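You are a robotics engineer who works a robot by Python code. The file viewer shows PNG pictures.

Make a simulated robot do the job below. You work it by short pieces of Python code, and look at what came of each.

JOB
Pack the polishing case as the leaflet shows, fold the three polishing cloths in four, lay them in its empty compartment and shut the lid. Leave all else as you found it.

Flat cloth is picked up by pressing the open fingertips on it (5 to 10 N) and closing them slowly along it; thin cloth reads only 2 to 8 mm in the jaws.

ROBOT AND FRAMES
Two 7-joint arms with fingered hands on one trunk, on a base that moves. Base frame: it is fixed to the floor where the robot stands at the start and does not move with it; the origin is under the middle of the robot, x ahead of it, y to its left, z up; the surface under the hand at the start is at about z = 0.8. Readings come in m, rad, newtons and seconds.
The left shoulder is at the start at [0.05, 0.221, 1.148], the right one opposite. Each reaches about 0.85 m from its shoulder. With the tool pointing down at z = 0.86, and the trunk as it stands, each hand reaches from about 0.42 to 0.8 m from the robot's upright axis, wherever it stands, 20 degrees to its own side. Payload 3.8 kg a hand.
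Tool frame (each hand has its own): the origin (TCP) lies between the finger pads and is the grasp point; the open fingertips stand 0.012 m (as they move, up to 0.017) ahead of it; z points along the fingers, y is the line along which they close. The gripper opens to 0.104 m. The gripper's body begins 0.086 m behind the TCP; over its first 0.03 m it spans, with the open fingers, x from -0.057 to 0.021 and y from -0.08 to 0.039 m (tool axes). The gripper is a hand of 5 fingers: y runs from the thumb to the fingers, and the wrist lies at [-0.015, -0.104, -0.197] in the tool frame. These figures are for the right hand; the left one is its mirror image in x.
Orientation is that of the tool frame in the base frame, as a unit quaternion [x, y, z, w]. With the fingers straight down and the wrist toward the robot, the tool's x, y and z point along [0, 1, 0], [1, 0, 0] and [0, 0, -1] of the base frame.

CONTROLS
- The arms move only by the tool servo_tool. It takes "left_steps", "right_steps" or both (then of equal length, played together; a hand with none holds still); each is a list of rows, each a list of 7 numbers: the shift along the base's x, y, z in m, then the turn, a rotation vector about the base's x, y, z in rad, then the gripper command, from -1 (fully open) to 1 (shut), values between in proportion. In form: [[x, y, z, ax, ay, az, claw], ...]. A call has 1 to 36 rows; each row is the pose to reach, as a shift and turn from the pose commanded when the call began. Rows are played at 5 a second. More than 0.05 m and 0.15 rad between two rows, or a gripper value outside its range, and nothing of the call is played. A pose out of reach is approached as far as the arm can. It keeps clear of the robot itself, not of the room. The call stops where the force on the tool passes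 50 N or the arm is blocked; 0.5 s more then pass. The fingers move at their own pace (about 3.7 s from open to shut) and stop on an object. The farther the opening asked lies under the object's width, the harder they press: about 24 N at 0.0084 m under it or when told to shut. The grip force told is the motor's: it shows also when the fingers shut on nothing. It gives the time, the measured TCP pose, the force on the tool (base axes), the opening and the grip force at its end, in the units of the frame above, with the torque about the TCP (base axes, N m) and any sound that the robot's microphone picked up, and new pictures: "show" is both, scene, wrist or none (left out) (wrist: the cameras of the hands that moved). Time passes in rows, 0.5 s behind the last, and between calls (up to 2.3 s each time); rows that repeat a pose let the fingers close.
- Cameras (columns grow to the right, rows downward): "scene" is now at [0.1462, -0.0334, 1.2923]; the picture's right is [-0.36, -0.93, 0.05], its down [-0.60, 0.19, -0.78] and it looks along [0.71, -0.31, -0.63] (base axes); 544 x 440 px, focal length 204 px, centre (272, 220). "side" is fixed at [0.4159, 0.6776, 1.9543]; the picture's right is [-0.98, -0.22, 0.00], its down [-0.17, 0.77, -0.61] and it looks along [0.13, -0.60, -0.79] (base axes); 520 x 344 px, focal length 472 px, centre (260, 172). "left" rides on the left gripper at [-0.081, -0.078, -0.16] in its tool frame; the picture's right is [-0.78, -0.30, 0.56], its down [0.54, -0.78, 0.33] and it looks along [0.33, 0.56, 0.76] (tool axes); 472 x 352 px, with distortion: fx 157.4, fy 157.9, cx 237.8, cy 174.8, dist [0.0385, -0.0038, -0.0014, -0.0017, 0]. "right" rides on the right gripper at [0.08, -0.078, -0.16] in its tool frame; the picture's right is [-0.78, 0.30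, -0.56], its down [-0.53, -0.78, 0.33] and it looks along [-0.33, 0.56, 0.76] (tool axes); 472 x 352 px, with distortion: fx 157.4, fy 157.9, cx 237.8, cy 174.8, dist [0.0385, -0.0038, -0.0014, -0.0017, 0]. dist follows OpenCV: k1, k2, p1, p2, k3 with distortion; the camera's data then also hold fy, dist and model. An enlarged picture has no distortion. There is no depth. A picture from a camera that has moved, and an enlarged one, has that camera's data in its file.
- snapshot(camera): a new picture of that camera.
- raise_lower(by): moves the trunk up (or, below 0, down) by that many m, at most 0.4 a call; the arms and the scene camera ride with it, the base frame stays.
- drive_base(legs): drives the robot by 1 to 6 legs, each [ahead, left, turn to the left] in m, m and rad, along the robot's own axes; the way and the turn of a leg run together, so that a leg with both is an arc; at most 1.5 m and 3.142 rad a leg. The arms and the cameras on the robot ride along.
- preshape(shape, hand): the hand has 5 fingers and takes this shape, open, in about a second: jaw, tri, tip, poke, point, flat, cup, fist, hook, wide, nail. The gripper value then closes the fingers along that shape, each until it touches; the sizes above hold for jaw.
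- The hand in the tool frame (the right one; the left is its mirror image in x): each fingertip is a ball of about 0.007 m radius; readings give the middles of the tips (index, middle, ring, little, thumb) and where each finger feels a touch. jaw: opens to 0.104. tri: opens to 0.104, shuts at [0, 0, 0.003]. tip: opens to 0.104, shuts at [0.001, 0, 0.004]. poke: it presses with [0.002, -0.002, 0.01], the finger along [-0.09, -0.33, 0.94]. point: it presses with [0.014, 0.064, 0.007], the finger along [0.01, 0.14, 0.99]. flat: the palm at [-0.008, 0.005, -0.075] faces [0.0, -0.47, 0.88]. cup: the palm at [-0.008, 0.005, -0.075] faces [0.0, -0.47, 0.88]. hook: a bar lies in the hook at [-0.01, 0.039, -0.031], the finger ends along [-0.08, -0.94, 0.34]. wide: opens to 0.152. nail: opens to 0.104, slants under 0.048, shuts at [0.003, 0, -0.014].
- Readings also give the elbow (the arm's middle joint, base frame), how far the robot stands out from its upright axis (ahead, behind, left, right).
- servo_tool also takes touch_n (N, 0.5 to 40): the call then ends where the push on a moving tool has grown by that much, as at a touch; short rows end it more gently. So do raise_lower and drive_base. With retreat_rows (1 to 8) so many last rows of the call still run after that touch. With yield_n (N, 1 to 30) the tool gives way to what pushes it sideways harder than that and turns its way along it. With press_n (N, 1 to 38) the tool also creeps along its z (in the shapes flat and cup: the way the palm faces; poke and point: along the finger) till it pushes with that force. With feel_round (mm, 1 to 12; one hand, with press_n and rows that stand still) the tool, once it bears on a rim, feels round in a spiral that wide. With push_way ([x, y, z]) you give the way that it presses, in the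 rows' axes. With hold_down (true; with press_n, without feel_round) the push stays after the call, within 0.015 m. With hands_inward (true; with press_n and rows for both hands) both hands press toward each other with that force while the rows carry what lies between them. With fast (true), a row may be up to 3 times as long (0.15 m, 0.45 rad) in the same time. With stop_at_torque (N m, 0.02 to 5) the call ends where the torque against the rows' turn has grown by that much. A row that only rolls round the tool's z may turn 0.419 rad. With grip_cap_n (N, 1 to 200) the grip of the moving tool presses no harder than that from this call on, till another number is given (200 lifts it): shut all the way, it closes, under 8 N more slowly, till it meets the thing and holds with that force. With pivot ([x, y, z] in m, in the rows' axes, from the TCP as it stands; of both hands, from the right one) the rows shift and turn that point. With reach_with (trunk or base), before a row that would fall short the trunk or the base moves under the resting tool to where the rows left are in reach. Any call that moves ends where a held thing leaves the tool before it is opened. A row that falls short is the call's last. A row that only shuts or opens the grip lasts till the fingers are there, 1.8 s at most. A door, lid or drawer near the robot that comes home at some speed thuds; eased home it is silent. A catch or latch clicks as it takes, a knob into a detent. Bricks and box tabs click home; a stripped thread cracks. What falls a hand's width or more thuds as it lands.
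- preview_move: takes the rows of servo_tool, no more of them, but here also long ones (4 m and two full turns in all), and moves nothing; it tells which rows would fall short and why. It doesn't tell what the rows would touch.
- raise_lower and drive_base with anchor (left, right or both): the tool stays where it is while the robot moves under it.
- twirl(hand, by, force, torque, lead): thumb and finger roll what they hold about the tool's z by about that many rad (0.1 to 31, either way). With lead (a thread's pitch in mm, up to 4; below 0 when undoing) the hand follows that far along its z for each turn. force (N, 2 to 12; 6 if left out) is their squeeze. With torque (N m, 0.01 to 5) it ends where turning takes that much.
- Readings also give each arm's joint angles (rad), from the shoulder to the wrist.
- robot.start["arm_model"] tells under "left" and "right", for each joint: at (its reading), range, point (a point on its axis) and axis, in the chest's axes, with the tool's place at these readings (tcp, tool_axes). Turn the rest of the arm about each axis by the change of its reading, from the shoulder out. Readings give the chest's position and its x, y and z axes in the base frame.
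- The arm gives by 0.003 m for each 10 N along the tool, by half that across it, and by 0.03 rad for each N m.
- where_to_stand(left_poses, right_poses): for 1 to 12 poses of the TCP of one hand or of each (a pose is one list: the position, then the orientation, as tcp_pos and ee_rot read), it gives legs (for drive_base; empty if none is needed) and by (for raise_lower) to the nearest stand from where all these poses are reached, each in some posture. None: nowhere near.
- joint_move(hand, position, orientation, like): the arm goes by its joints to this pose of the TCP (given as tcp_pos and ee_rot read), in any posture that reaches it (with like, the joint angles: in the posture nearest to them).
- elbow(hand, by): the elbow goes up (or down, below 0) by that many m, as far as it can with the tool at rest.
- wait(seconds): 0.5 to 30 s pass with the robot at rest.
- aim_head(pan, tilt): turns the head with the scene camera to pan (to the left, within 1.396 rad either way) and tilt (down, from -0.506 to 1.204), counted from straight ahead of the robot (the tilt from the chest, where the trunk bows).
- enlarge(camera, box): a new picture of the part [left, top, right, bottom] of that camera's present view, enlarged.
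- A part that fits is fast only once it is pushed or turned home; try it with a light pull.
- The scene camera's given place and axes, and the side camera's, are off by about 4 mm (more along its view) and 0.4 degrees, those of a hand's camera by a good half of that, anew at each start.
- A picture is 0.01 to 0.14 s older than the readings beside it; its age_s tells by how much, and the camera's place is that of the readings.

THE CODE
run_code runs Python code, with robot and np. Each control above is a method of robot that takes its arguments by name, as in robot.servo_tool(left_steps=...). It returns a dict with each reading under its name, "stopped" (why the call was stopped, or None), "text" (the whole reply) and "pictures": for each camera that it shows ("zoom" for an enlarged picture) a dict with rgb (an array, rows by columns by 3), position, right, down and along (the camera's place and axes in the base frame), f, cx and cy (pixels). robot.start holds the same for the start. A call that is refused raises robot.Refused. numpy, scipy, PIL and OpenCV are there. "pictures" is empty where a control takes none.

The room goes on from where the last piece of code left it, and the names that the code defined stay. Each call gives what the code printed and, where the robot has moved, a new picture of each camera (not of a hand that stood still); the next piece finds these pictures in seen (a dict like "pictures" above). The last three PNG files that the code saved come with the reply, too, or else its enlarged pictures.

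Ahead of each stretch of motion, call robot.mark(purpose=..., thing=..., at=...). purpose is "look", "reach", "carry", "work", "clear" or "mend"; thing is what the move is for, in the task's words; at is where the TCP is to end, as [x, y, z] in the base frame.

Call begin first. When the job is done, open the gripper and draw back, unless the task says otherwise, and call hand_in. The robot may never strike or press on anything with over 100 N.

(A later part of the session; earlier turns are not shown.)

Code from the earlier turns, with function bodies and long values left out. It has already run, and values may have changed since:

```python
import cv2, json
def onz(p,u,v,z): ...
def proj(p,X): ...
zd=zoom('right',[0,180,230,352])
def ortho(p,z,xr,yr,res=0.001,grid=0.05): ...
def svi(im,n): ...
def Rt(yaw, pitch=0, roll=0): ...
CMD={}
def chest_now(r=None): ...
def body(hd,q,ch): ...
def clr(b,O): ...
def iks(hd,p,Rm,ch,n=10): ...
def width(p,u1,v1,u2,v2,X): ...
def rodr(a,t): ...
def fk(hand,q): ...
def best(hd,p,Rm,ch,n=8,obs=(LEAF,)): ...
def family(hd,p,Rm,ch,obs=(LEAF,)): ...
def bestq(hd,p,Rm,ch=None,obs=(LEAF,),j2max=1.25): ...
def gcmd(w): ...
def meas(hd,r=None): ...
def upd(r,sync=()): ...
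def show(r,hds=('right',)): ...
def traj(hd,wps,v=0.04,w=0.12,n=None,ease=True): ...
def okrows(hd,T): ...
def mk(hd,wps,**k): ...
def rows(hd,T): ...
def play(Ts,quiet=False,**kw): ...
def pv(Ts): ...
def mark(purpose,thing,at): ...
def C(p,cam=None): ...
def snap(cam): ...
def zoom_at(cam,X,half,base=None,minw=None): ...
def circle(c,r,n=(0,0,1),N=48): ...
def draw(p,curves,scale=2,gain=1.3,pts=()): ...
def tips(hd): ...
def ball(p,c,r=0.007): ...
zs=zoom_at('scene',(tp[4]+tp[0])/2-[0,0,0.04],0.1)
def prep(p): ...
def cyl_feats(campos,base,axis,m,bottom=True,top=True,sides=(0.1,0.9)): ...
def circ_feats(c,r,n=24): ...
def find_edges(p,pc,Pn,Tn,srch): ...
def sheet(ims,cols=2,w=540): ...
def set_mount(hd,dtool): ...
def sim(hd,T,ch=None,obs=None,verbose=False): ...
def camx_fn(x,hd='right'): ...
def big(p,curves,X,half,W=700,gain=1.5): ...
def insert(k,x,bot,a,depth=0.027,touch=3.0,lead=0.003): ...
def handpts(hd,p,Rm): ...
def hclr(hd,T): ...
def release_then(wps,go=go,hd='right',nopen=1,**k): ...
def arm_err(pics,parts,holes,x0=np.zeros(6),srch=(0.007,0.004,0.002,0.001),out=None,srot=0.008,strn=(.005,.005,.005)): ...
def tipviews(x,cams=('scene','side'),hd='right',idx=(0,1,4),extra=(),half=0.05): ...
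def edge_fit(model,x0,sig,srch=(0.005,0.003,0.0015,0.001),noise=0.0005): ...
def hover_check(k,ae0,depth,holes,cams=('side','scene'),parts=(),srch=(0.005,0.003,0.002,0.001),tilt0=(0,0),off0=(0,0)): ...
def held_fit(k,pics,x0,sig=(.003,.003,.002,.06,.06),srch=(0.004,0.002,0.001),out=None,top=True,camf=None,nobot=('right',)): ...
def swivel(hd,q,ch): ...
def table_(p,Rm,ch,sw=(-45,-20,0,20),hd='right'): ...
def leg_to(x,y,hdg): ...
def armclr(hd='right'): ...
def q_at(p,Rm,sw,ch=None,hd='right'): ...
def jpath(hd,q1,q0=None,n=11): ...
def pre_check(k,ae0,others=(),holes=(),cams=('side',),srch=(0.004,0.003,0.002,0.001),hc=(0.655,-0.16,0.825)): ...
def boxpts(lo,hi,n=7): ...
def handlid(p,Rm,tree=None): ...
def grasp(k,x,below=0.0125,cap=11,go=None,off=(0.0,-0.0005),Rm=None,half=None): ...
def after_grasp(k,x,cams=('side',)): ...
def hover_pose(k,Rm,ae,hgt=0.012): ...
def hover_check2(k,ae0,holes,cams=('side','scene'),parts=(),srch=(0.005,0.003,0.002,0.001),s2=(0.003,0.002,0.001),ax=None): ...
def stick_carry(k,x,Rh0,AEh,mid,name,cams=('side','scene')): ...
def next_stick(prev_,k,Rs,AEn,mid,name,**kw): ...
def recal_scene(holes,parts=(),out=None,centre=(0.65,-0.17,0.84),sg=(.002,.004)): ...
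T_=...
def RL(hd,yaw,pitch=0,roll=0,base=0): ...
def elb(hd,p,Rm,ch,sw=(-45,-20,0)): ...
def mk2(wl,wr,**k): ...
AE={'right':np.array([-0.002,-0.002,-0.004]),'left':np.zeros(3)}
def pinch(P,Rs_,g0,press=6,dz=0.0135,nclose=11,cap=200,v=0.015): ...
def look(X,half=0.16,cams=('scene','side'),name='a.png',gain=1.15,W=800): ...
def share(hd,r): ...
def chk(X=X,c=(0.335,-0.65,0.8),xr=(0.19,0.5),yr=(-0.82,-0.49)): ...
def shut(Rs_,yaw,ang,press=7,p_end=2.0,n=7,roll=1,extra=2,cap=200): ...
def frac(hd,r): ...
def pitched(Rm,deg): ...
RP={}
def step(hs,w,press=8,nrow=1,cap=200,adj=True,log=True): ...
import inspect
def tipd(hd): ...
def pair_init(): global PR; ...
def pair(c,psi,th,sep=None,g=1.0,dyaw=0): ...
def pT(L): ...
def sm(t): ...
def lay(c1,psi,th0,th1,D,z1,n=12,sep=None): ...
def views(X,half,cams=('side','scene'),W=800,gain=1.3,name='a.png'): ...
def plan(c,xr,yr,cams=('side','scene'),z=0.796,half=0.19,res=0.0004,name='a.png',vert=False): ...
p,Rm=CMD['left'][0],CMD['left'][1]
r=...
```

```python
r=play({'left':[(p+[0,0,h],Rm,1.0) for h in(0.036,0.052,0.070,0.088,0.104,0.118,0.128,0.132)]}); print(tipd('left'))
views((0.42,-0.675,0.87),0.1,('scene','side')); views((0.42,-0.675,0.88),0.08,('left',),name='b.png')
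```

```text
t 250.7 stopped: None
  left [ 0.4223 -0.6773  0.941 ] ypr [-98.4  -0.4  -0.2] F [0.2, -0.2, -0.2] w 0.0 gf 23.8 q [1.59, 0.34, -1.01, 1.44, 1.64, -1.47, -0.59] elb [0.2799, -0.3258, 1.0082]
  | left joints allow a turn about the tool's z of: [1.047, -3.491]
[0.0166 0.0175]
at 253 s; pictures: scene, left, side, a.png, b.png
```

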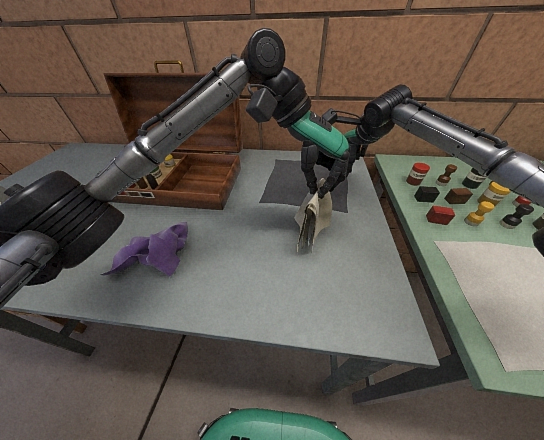

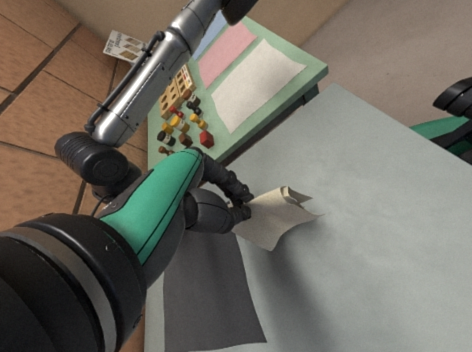

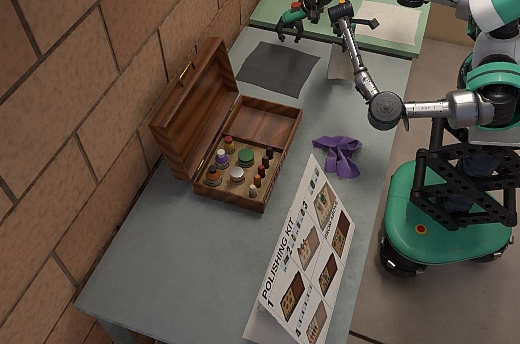

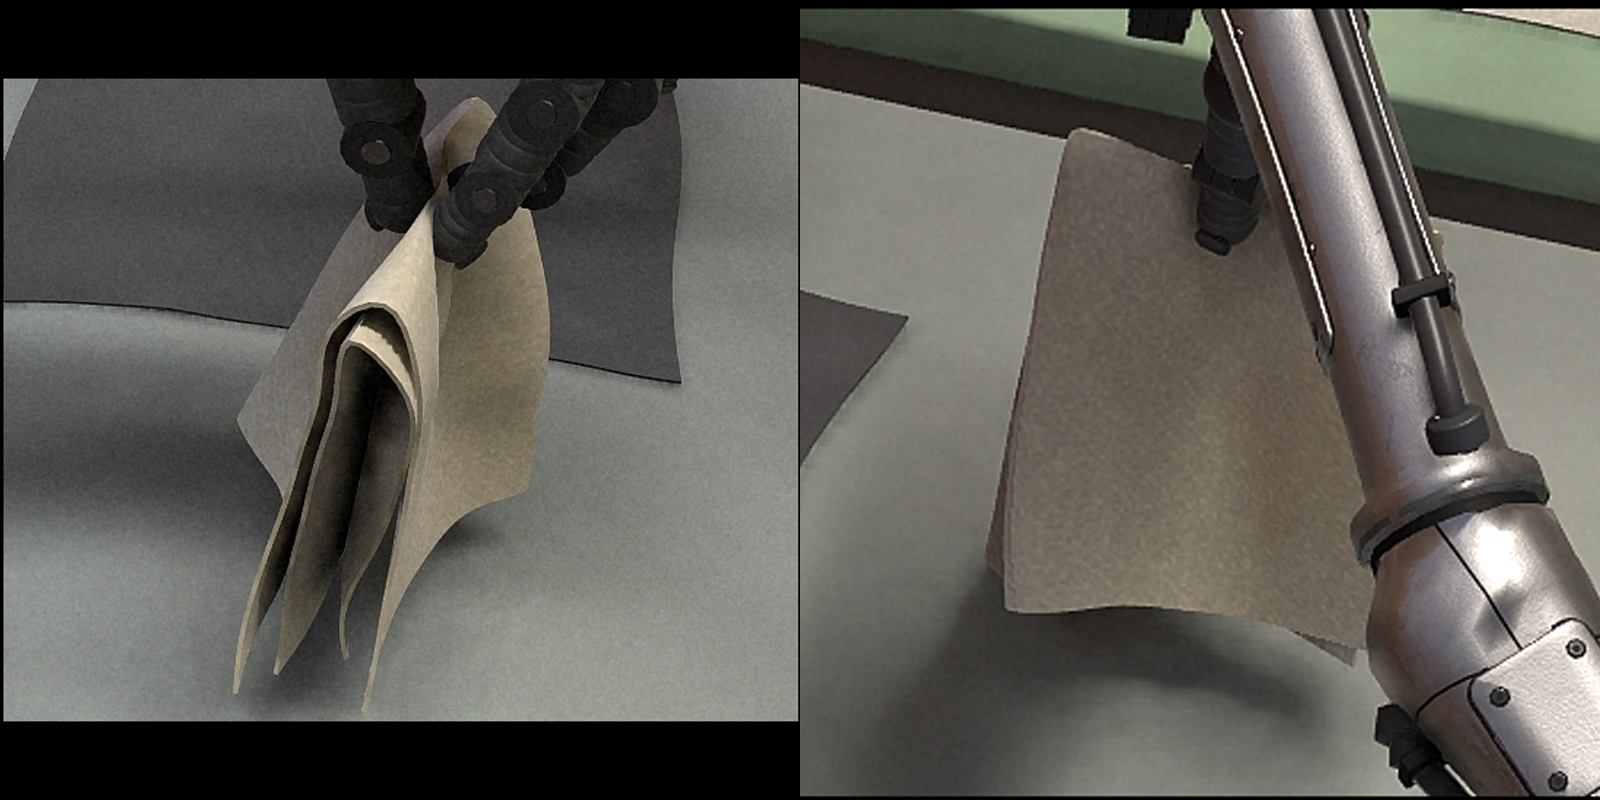

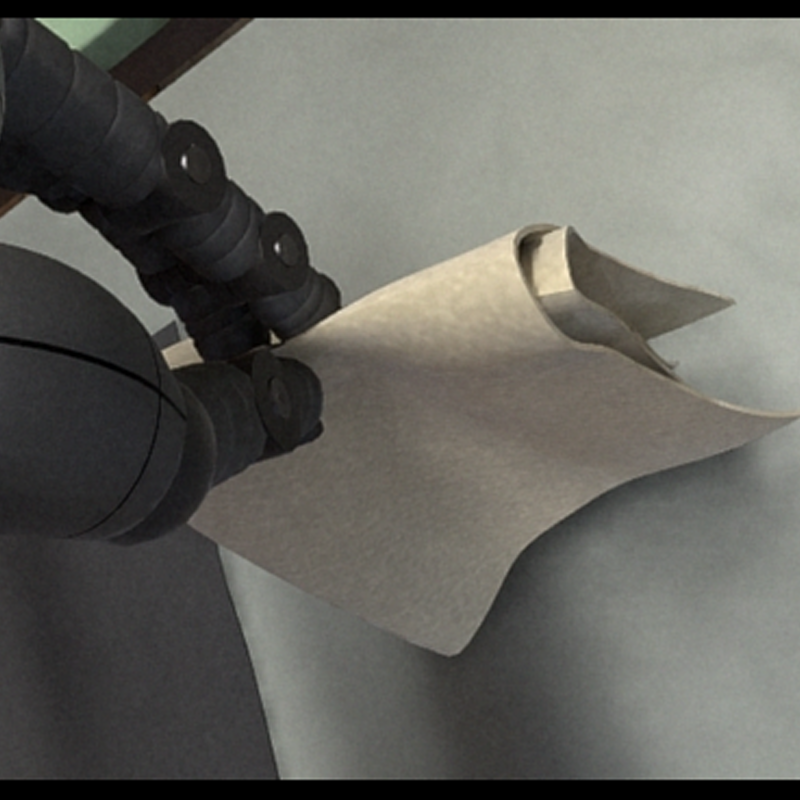

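```python
U=np.array([0.9938,-0.1115,0]); V=np.array([0.1115,0.9938,0]); FRc=np.array([0.521,-0.44,0])
def cp(u,v,z): return FRc+U*u+V*v+[0,0,z]
for pit in(-20,-12,-5,0):
    T=mk('left',[(cp(-0.06,0.093,0.96),Rt(-6.4,-15),1.0),(cp(0.139,0.093,0.826),Rt(-6.4,pit),1.0)])
    r=robot.preview_move(left_steps=rows('left',T)); print(pit,len(T),r['text'].split('time_s')[0][:600])
ims=[ortho(C(zoom_at(cam,(0.64,-0.36,0.83),0.17)),0.848,(0.49,0.80),(-0.50,-0.22),0.0004,0.02) for cam in('side','scene')]
svi(np.hstack(ims),'a.png')
```

```text
-20 24 left hand would fall short: row 23, 24 (row 23: the arm is stretched; short by 0.012 m and 0.0 rad; the last pose is in reach with the trunk moved by -0.1 m; with reach_with the robot looks for a place from which the rows are in reach)
left fingertips at the last pose, as now bent (base frame): [[0.67, -0.374, 0.822], [0.675, -0.358, 0.819], [0.691, -0.34, 0.889], [0.693, -0.328, 0.895], [0.66, -0.362, 0.826]]
-12 24 every row is in reach
left fingertips at the last pose, as now bent (base frame): [[0.67, -0.374, 0.822], [0.676, -0.358, 0.82], [0.682, -0.339, 0.891], [0.684, -0.327, 0.897], [0.66, -0.362, 0.824]]
-5 24 every row is in reach
left fingertips at the last pose, as now bent (base frame): [[0.671, -0.374, 0.822], [0.677, -0.358, 0.821], [0.674, -0.338, 0.891], [0.675, -0.326, 0.897], [0.66, -0.362, 0.823]]
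0 24 every row is in reach
left fingertips at the last pose, as now bent (base frame): [[0.671, -0.374, 0.822], [0.677, -0.358, 0.821], [0.668, -0.338, 0.891], [0.669, -0.325, 0.897], [0.661, -0.362, 0.822]]
at 253 s; pictures: scene, side, a.png
```

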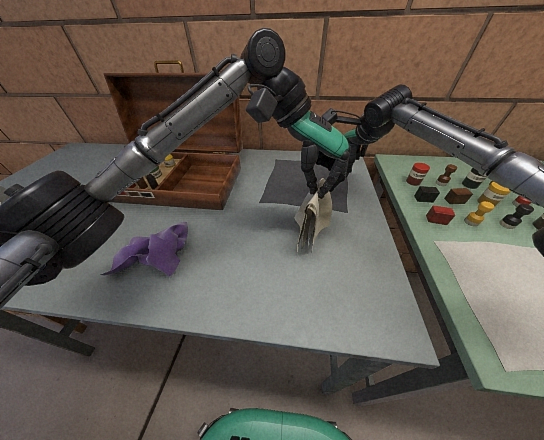

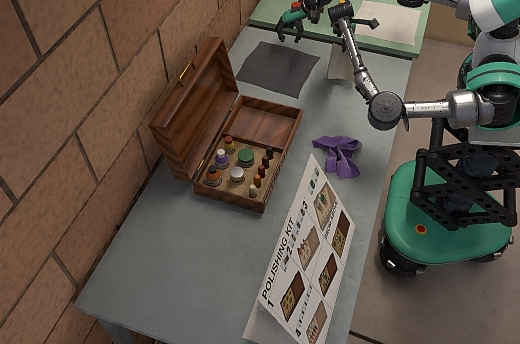

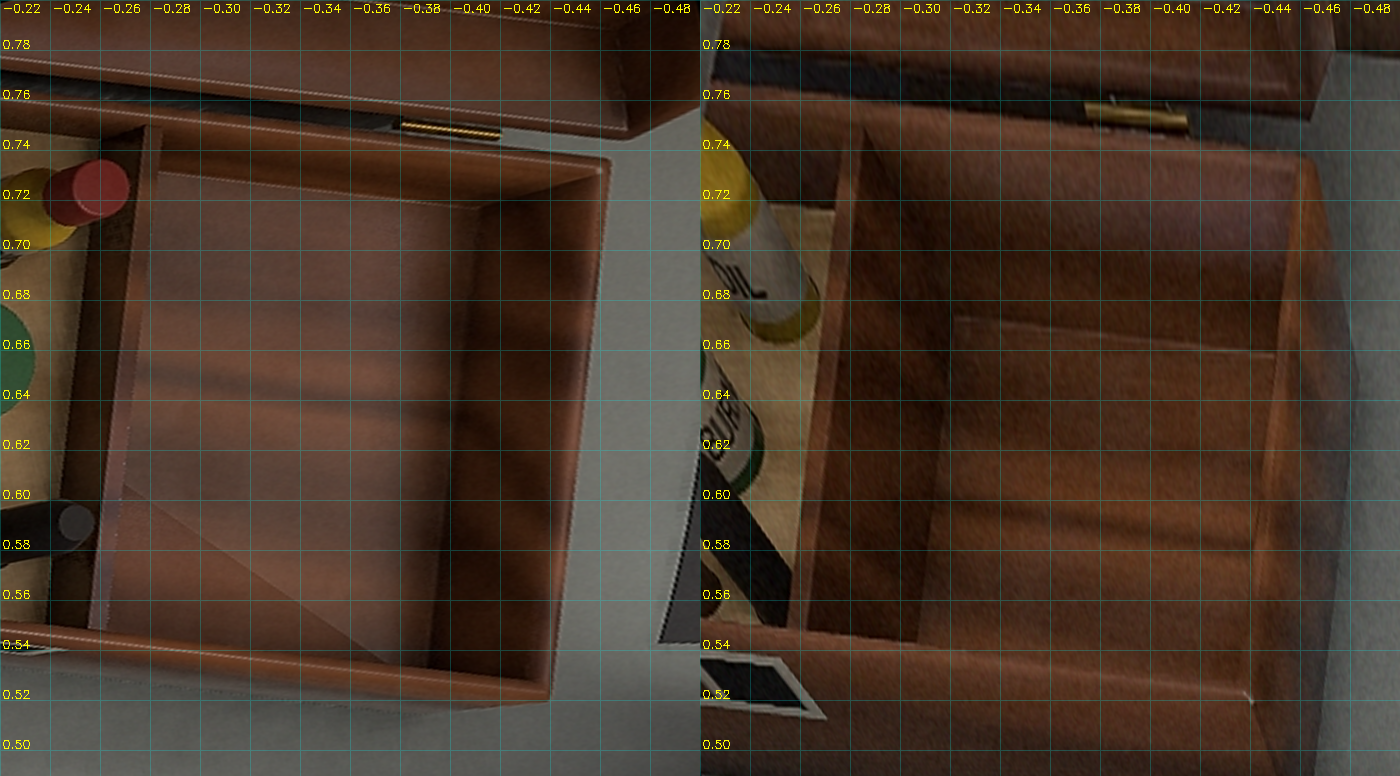

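```python
Tc=mk('left',[(np.array([0.44,-0.56,0.975]),Rt(-55,-12),1.0),(cp(-0.075,0.06,0.968),Rt(-12,-22),1.0),(cp(-0.05,0.092,0.953),Rt(-6.4,-25),1.0),(cp(0.01,0.093,0.945),Rt(-6.4,-25),1.0)],v=0.03,w=0.11)
print(len(Tc),pv({'left':Tc}),hclr('left',Tc))
```

```text
22 every row is in reach {'leaf': 0.206, 'lid': 0.166}
at 253 s; pictures: scene, side
```

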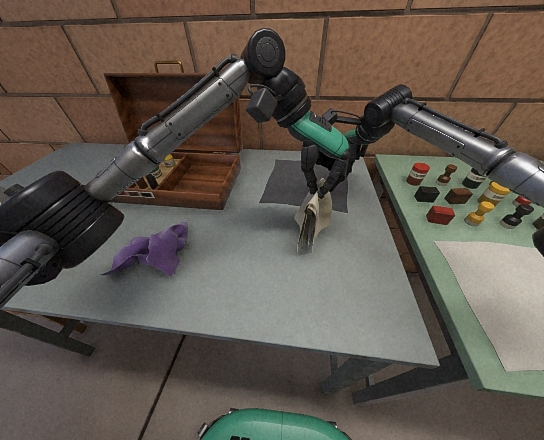

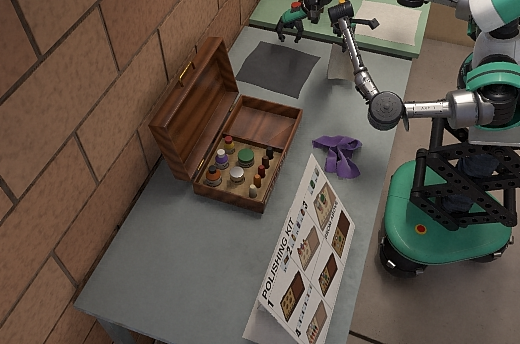

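```python
ch=chest_now()
for P_,R_ in ((cp(-0.075,0.06,0.968),Rt(-12,-22)),(cp(-0.05,0.092,0.953),Rt(-6.4,-25)),(cp(0.06,0.093,0.93),Rt(-6.4,-22)),(cp(0.135,0.093,0.828),Rt(-6.4,-13))):
    print(P_.round(3),table_(P_,R_,ch,sw=(-60,-45,-30,-15,0,15),hd='left'))
```

```text
[ 0.453 -0.372  0.968] -60: - | -45: - | -30: c0.147 m0.11 | -15: c0.169 m0.27 | 0: c0.203 m0.46 | 15: c0.221 m0.43
[ 0.482 -0.343  0.953] -60: - | -45: c0.141 m0.01 | -30: c0.145 m0.10 | -15: c0.167 m0.28 | 0: c0.180 m0.44 | 15: c0.195 m0.46
[ 0.591 -0.354  0.93 ] -60: c0.192 m0.17 | -45: c0.177 m0.25 | -30: c0.173 m0.33 | -15: c0.175 m0.43 | 0: c0.183 m0.54 | 15: c0.192 m0.64
[ 0.666 -0.363  0.828] -60: c0.218 m0.46 | -45: c0.213 m0.46 | -30: c0.207 m0.46 | -15: c0.205 m0.46 | 0: c0.206 m0.46 | 15: c0.207 m0.46
at 253 s; pictures: none, as the robot has not moved
```

```python
Tc=mk('left',[(np.array([0.44,-0.56,0.975]),Rt(-55,-12),1.0),(cp(-0.075,0.06,0.968),Rt(-12,-22),1.0),(cp(-0.05,0.092,0.953),Rt(-6.4,-25),1.0),(cp(0.01,0.093,0.945),Rt(-6.4,-25),1.0),(cp(0.055,0.093,0.93),Rt(-6.4,-24),1.0)],v=0.028,w=0.11)
print(len(Tc),pv({'left':Tc}))
mark('carry','cream polishing cloth',cp(0.135,0.093,0.828))
r=play({'left':Tc}); print(tipd('left'),armclr('left'))
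views(cp(0.05,0.093,0.87),0.12,('scene','side')); views(cp(0.04,0.093,0.87),0.1,('left',),name='b.png')
```

```text
24 every row is in reach
t 258.7 stopped: None
  left [ 0.5861 -0.3535  0.9293] ypr [-6.3 24.   0.2] F [0.3, 0.3, -0.2] w 0.0 gf 24.1 q [1.79, 0.58, -1.13, 0.88, 1.22, -1.65, 0.22] elb [0.2651, -0.2589, 1.0631]
  | left joints allow a turn about the tool's z of: [0.524, -1.222]
[0.0174 0.0173] swivel -23 leaf 0.175 lid 0.116
at 259 s; pictures: scene, left, side, a.png, b.png
```

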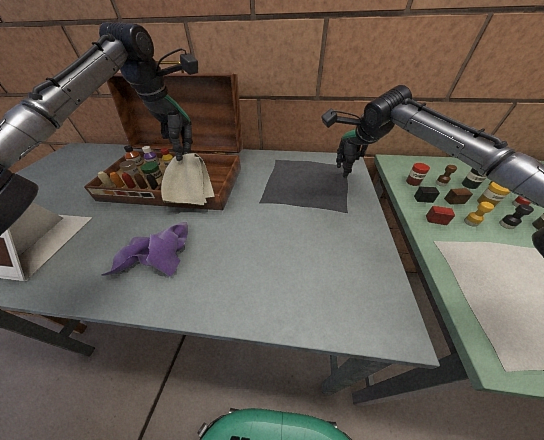

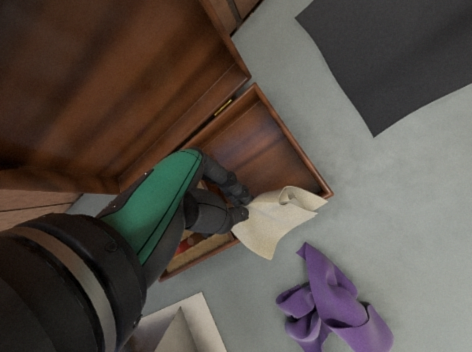

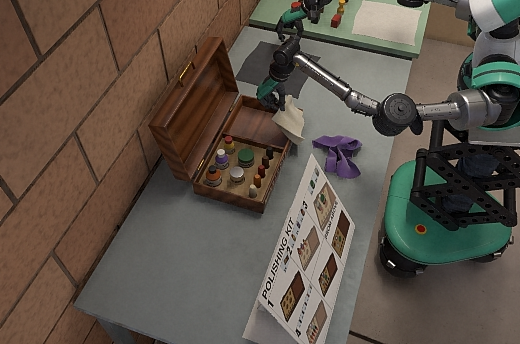

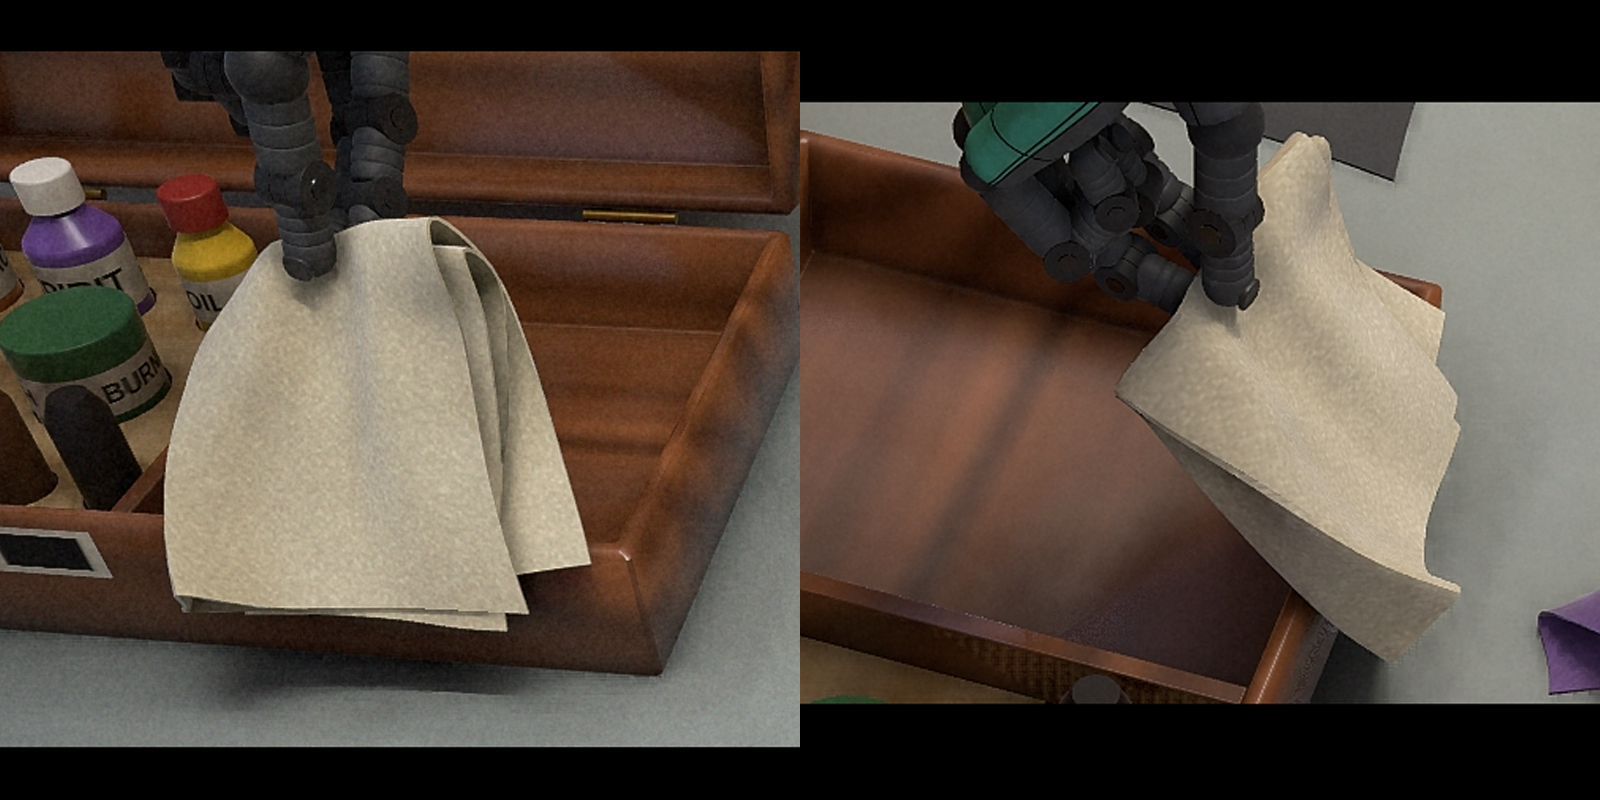

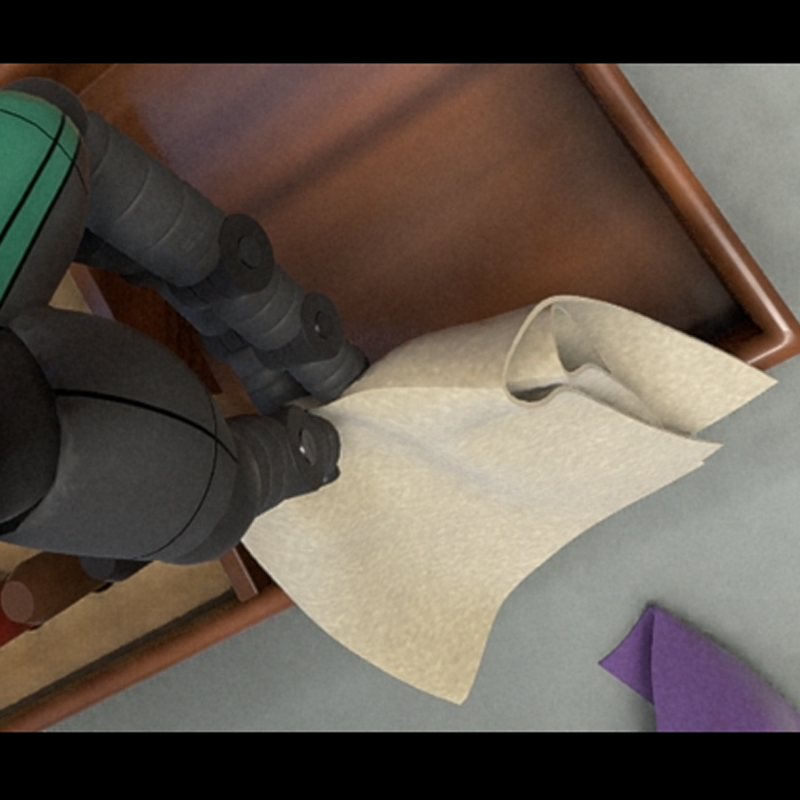

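```python
Tl=mk('left',[(cp(0.085,0.099,0.905),Rt(-6.4,-22),1.0),(cp(0.112,0.102,0.875),Rt(-6.4,-17),1.0),(cp(0.132,0.102,0.85),Rt(-6.4,-14),1.0),(cp(0.140,0.101,0.829),Rt(-6.4,-13),1.0)],v=0.014)
print(len(Tl),pv({'left':Tl}))
r=play({'left':Tl}); print(tipd('left'),armclr('left'))
views(cp(0.1,0.093,0.83),0.12,('scene','side')); views(cp(0.08,0.093,0.82),0.1,('left',),name='b.png')
```

```text
13 every row is in reach
t 262.2 stopped: None
  left [ 0.6713 -0.3548  0.8291] ypr [-6.6 13.3 -0. ] F [0.5, 0.1, 0.2] w 0.0 gf 23.7 q [1.74, 0.26, -1.1, 0.22, 1.15, -1.18, -0.1] elb [0.288, -0.352, 1.051]
  | left joints allow a turn about the tool's z of: [0.0, -0.524]
[0.0181 0.0178] swivel -27 leaf 0.222 lid 0.027
at 262 s; pictures: scene, left, side, a.png, b.png
```

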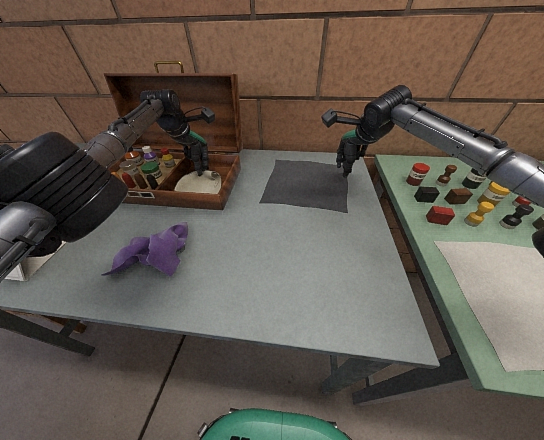

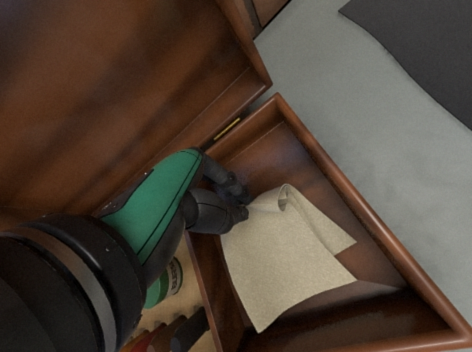

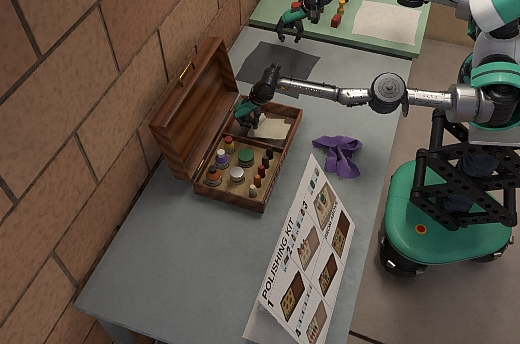

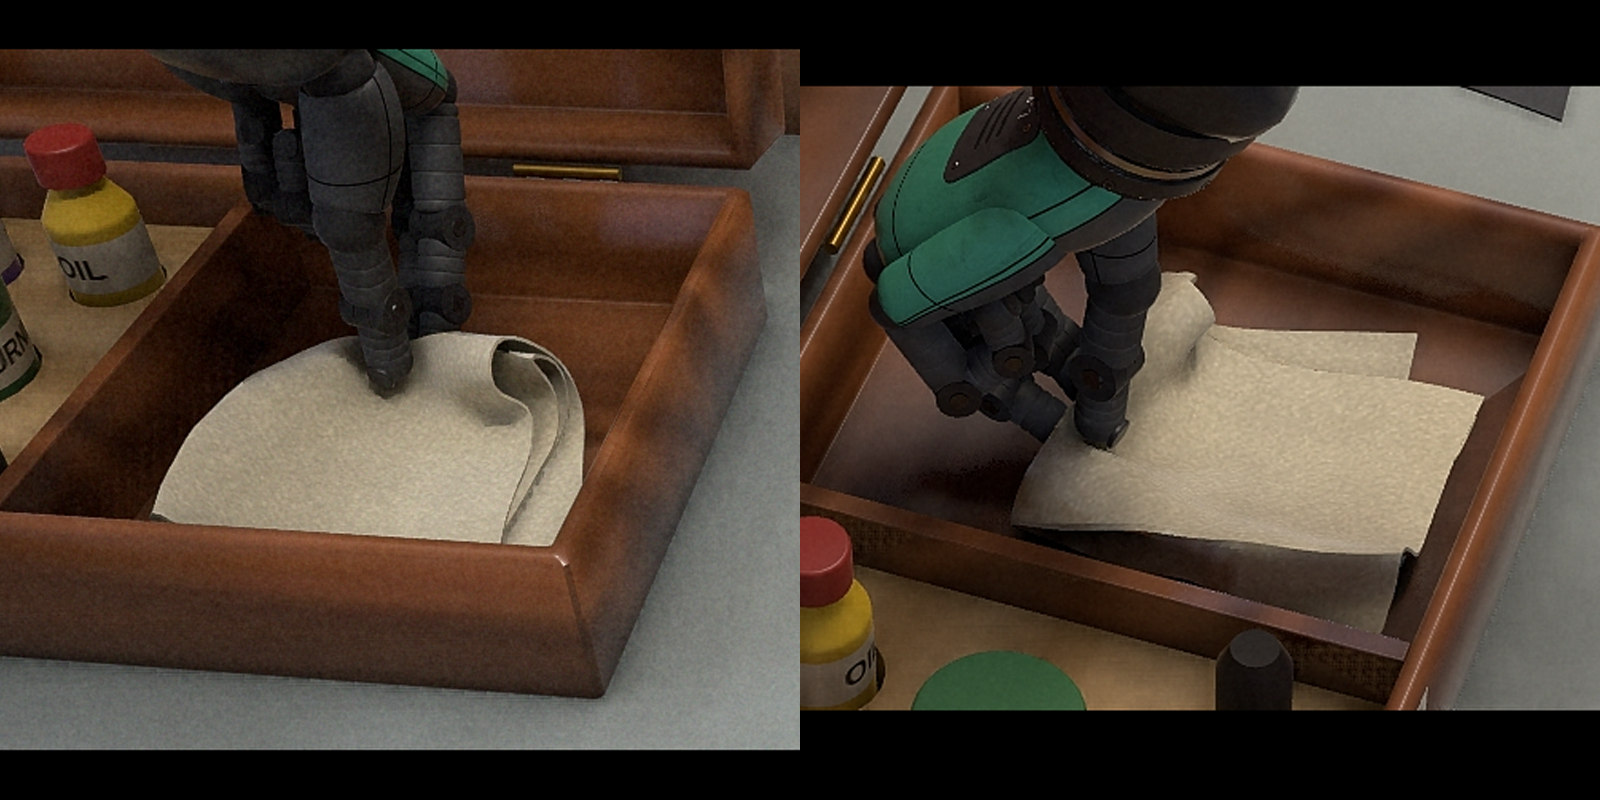

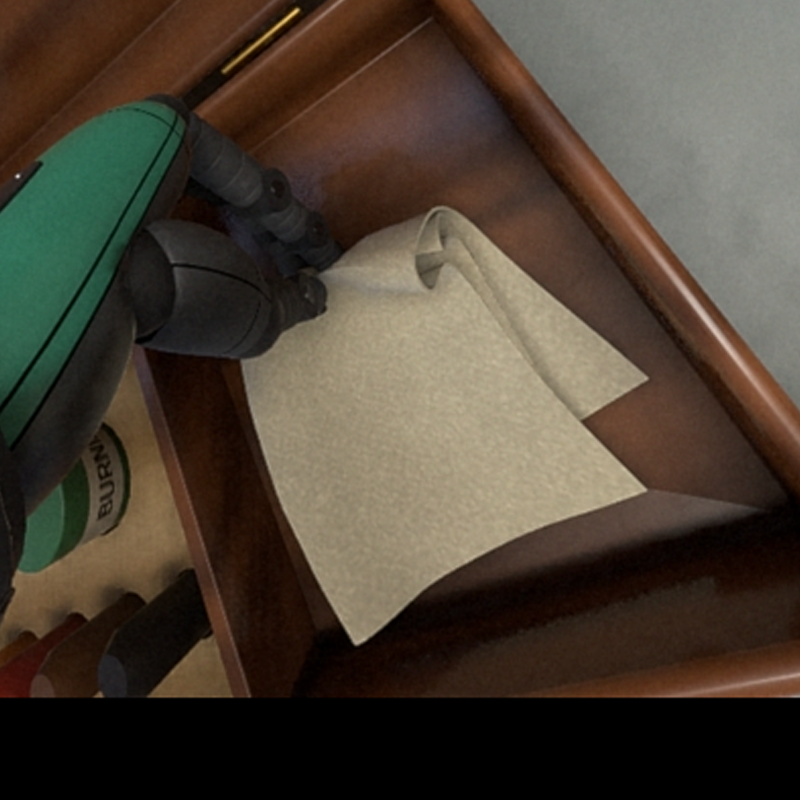

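```python
g1=gcmd(0.02)
T=[(cp(0.143,0.101,0.825),Rt(-6.4,-12),1.0),(cp(0.145,0.101,0.8215),Rt(-6.4,-11),1.0)]+[(cp(0.145,0.101,0.8215),Rt(-6.4,-11),g1)]*2+[(cp(0.152,0.101,0.824),Rt(-6.4,-8),g1),(cp(0.160,0.101,0.83),Rt(-6.4,-5),g1),(cp(0.165,0.101,0.842),Rt(-6.4,-2),g1),(cp(0.164,0.10,0.86),Rt(-6.4,0),g1),(cp(0.155,0.095,0.882),Rt(-6.4,0),g1),(cp(0.14,0.08,0.90),Rt(-7,0),g1)]
print(pv({'left':T}),hclr('left',T))
def uvz(X): X=np.atleast_2d(X); return np.c_[(X-FRc)@U,(X-FRc)@V,X[:,2]].round(4)
print(uvz(tips('left')+AE['left']))
```

```text
every row is in reach {'leaf': 0.233, 'lid': 0.012}
[[0.1393 0.0925 0.821 ]
 [0.1458 0.1088 0.8188]
 [0.1504 0.1275 0.8902]
 [0.1503 0.1406 0.8956]
 [0.1293 0.107  0.8251]]
at 262 s; pictures: scene, side
```

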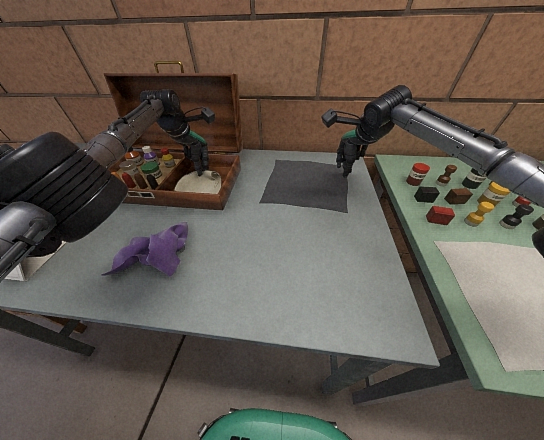

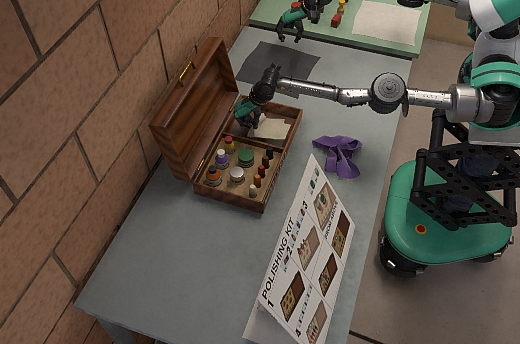

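```python
T=[(cp(0.143,0.101,0.826),Rt(-6.4,-12),1.0),(cp(0.145,0.101,0.823),Rt(-6.4,-11),1.0)]+[(cp(0.145,0.101,0.823),Rt(-6.4,-11),g1)]*2+[(cp(0.152,0.101,0.825),Rt(-6.4,-8),g1),(cp(0.158,0.101,0.831),Rt(-6.4,-5),g1),(cp(0.161,0.101,0.843),Rt(-6.4,-2),g1),(cp(0.159,0.10,0.86),Rt(-6.4,0),g1),(cp(0.15,0.09,0.882),Rt(-6.4,0),g1),(cp(0.135,0.07,0.90),Rt(-7,0),g1)]
mark('clear','cream polishing cloth',T[-1][0])
r=play({'left':T})
views(cp(0.1,0.093,0.83),0.12,('scene','side')); views(cp(0.09,0.093,0.81),0.1,('left',),name='b.png')
```

```text
t 265.3 stopped: None
  left [ 0.6629 -0.3851  0.8999] ypr [-7.1  0.2 -0. ] F [0.4, -0.3, 0.1] w 0.0213 gf 0.0 q [1.67, 0.63, -1.15, 1.03, 1.09, -1.18, 0.33] elb [0.2579, -0.2469, 1.034]
  | left joints allow a turn about the tool's z of: [0.698, -1.222]
at 265 s; pictures: scene, left, side, a.png, b.png
```

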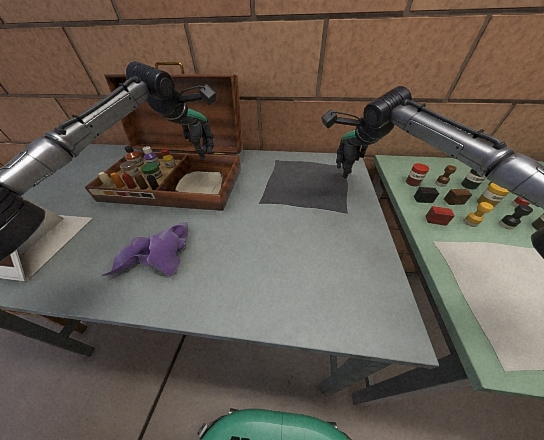

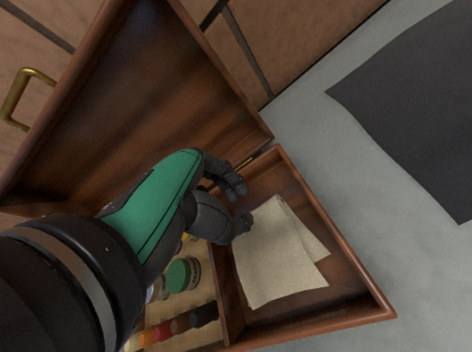

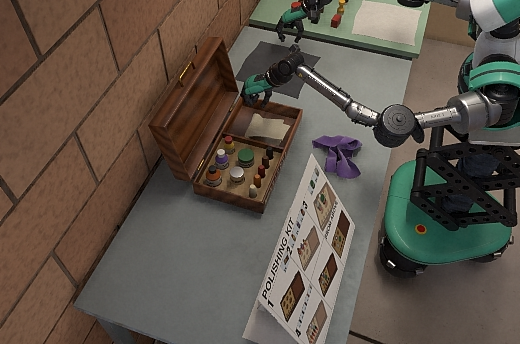

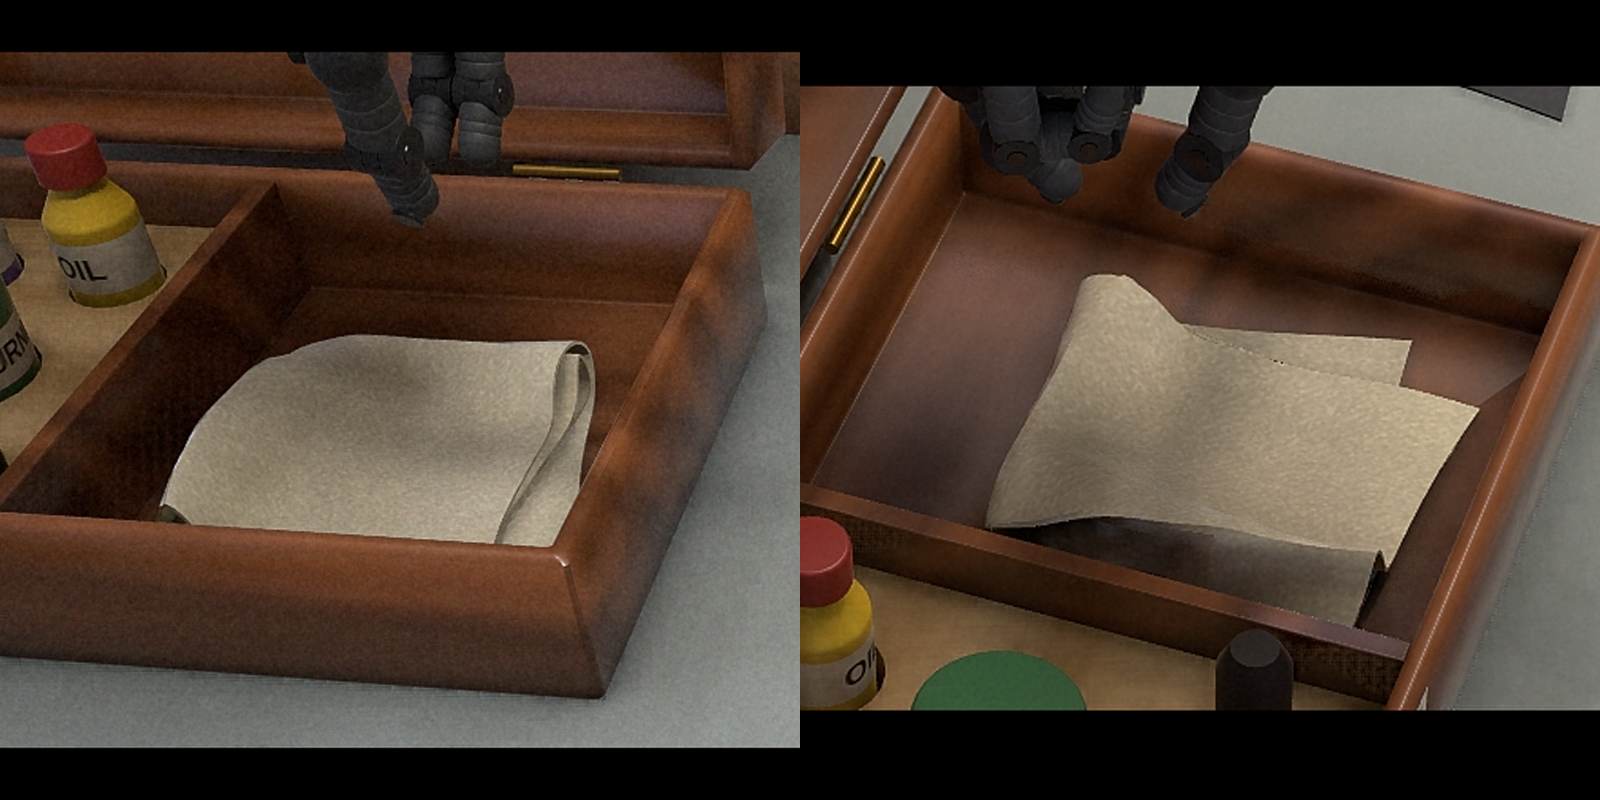

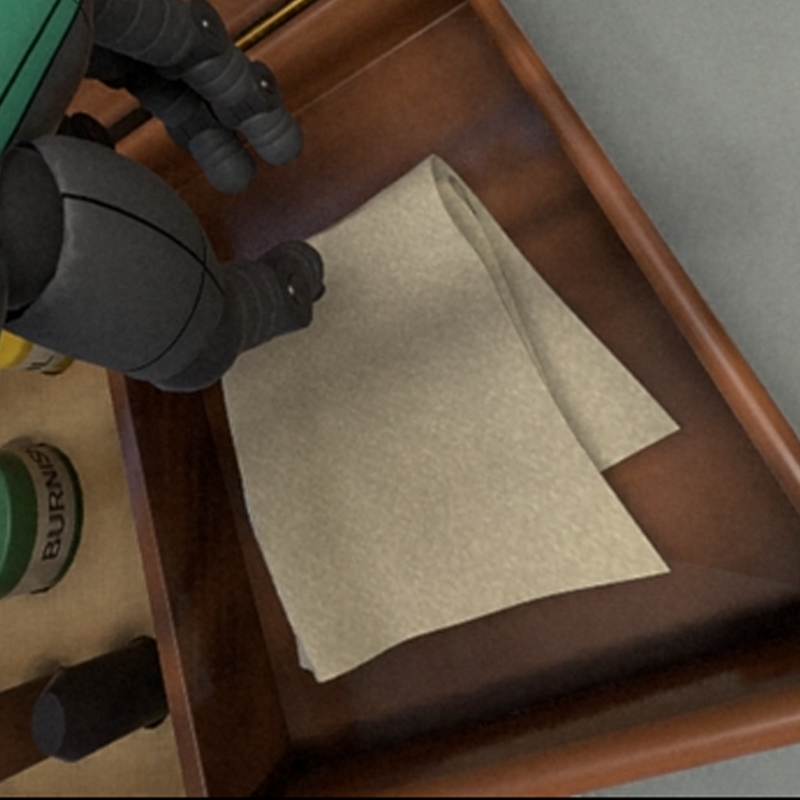

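```python
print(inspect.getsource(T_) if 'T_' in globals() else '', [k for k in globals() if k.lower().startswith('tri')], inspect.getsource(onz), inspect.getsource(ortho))
def bigray(p,X,half,W,px,py):
    u,v=proj(C(p),X)[0]; R_=np.abs(proj(C(p),ball(p,X,half))-[u,v]).max(); s=W/2/R_
    uu=u+(px-W/2+0.5)/s; vv=v+(py-W/2+0.5)/s; c=C(p)
    a=onz(c,uu,vv,0.8); o=np.array(c['position']); d=np.array(a)-o; return o,d/np.linalg.norm(d)
def tri3(*rays):
    A=np.zeros((3,3)); b=np.zeros(3)
    for o,d in rays: P=np.eye(3)-np.outer(d,d); A+=P; b+=P@o
    x=np.linalg.solve(A,b); return x,max(np.linalg.norm(np.cross(x-o,d)) for o,d in rays)
Xa=cp(0.1,0.093,0.83); Xb=cp(0.09,0.093,0.81)
zs,zd,zl=zoom_at('scene',Xa,0.12),zoom_at('side',Xa,0.12),zoom_at('left',Xb,0.1)
S=lambda x,y:bigray(zs,Xa,0.12,800,x,y); D=lambda x,y:bigray(zd,Xa,0.12,800,x-800,y); L=lambda x,y:bigray(zl,Xb,0.1,800,x,y)
for nm,rs in (('top corner',(D(1479,409),L(669,572))),('bottom corner',(D(1411,340),L(679,429))),('crest near left',(D(1378,552),L(320,682),S(163,507))),('fold right',(D(1095,276),L(435,156),S(577,342))),('fold left',(D(988,526),S(268,358)))):
    x,e=tri3(*rs); print(nm,uvz(x),round(e,4))
```

```text
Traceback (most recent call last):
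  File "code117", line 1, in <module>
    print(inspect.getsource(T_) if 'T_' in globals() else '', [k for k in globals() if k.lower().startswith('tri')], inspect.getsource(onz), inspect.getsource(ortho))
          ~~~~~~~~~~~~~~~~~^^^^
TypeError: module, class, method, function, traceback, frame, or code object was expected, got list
at 265 s; pictures: none, as the robot has not moved
```

```python
def bigray(p,X,half,W,px,py):
    u,v=proj(C(p),X)[0]; R_=np.abs(proj(C(p),ball(p,X,half))-[u,v]).max(); s=W/2/R_
    uu=u+(px-W/2+0.5)/s; vv=v+(py-W/2+0.5)/s; c=C(p)
    a=onz(c,uu,vv,0.8); o=np.array(c['position']); d=np.array(a)-o; return o,d/np.linalg.norm(d)
def tri3(*rays):
    A=np.zeros((3,3)); b=np.zeros(3)
    for o,d in rays: P=np.eye(3)-np.outer(d,d); A+=P; b+=P@o
    x=np.linalg.solve(A,b); return x,max(np.linalg.norm(np.cross(x-o,d)) for o,d in rays)
Xa=cp(0.1,0.093,0.83); Xb=cp(0.09,0.093,0.81)
zs,zd,zl=zoom_at('scene',Xa,0.12),zoom_at('side',Xa,0.12),zoom_at('left',Xb,0.1)
rS=lambda x,y:bigray(zs,Xa,0.12,800,x,y); rD=lambda x,y:bigray(zd,Xa,0.12,800,x-800,y); rL=lambda x,y:bigray(zl,Xb,0.1,800,x,y)
for nm,rs in (('top corner',(rD(1479,409),rL(669,572))),('bottom corner',(rD(1411,340),rL(679,429))),('crest near left',(rD(1378,552),rL(320,682),rS(163,507))),('fold right',(rD(1095,276),rL(435,156),rS(577,342))),('fold left',(rD(988,526),rS(268,358)))):
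    x,e=tri3(*rs); print(nm,uvz(x),round(e,4))
```

```text
top corner [[0.0256 0.0431 0.802 ]] 0.0002
bottom corner [[0.0543 0.0217 0.8019]] 0.0002
crest near left [[0.0295 0.1391 0.835 ]] 0.0022
fold right [[0.1507 0.0455 0.8221]] 0.0035
fold left [[0.1416 0.1588 0.8206]] 0.0047
at 265 s; pictures: 787_zoom.png, 789_zoom.png, 791_zoom.png
```

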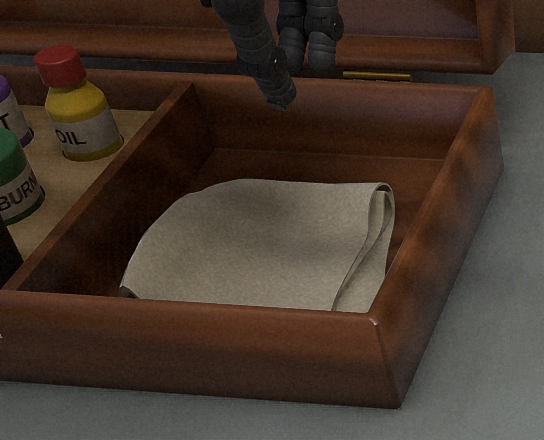

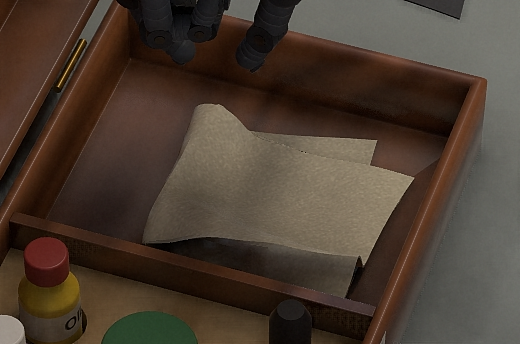

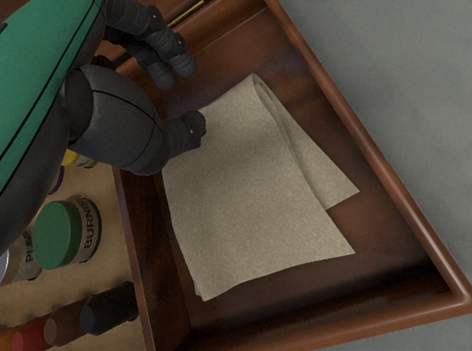

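```python
def rect(p,O,A,B,ar,br,res=0.0002,grid=0.01,gain=1.6):
    a=np.arange(ar[0],ar[1],res); b=np.arange(br[1],br[0],-res); aa,bb=np.meshgrid(a,b)
    P=O+aa[...,None]*A+bb[...,None]*B; uv=proj(C(p),P.reshape(-1,3)).reshape(*aa.shape,2).astype(np.float32)
    im=cv2.remap(np.clip(p['rgb']*gain,0,255).astype(np.uint8),uv[...,0]-0.5,uv[...,1]-0.5,cv2.INTER_CUBIC); ov=im.copy()
    for t in np.arange(np.ceil(ar[0]/grid)*grid,ar[1],grid):
        x=int((t-ar[0])/res); cv2.line(ov,(x,0),(x,len(b)),(0,255,200),1); cv2.putText(im,'%.2f'%t,(x+2,12),0,0.38,(255,255,0),1)
    for t in np.arange(np.ceil(br[0]/grid)*grid,br[1],grid):
        y=int((br[1]-t)/res); cv2.line(ov,(0,y),(len(a),y),(0,255,200),1); cv2.putText(im,'%.2f'%t,(2,y-2),0,0.38,(255,255,0),1)
    return cv2.addWeighted(im,0.75,ov,0.25,0)
Z=np.array([0,0,1.0]); Xf=cp(0.13,0.045,0.812)
ims=[rect(zoom_at(c,Xf,0.05),cp(0,0.044,0),U,Z,(0.06,0.18),(0.79,0.85)) for c in('scene','left','side')]
a=np.vstack(ims)
b=rect(zoom_at('side',cp(0.1,0.093,0.81),0.11),cp(0,0,0.803),-V,U,(-0.185,0),(0,0.18),res=0.0002,grid=0.02,gain=1.3)
svi(np.hstack([a,cv2.resize(b,(b.shape[1]*a.shape[0]//b.shape[0],a.shape[0]))]),'a.png')
```

```text
at 265 s; pictures: a.png
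```

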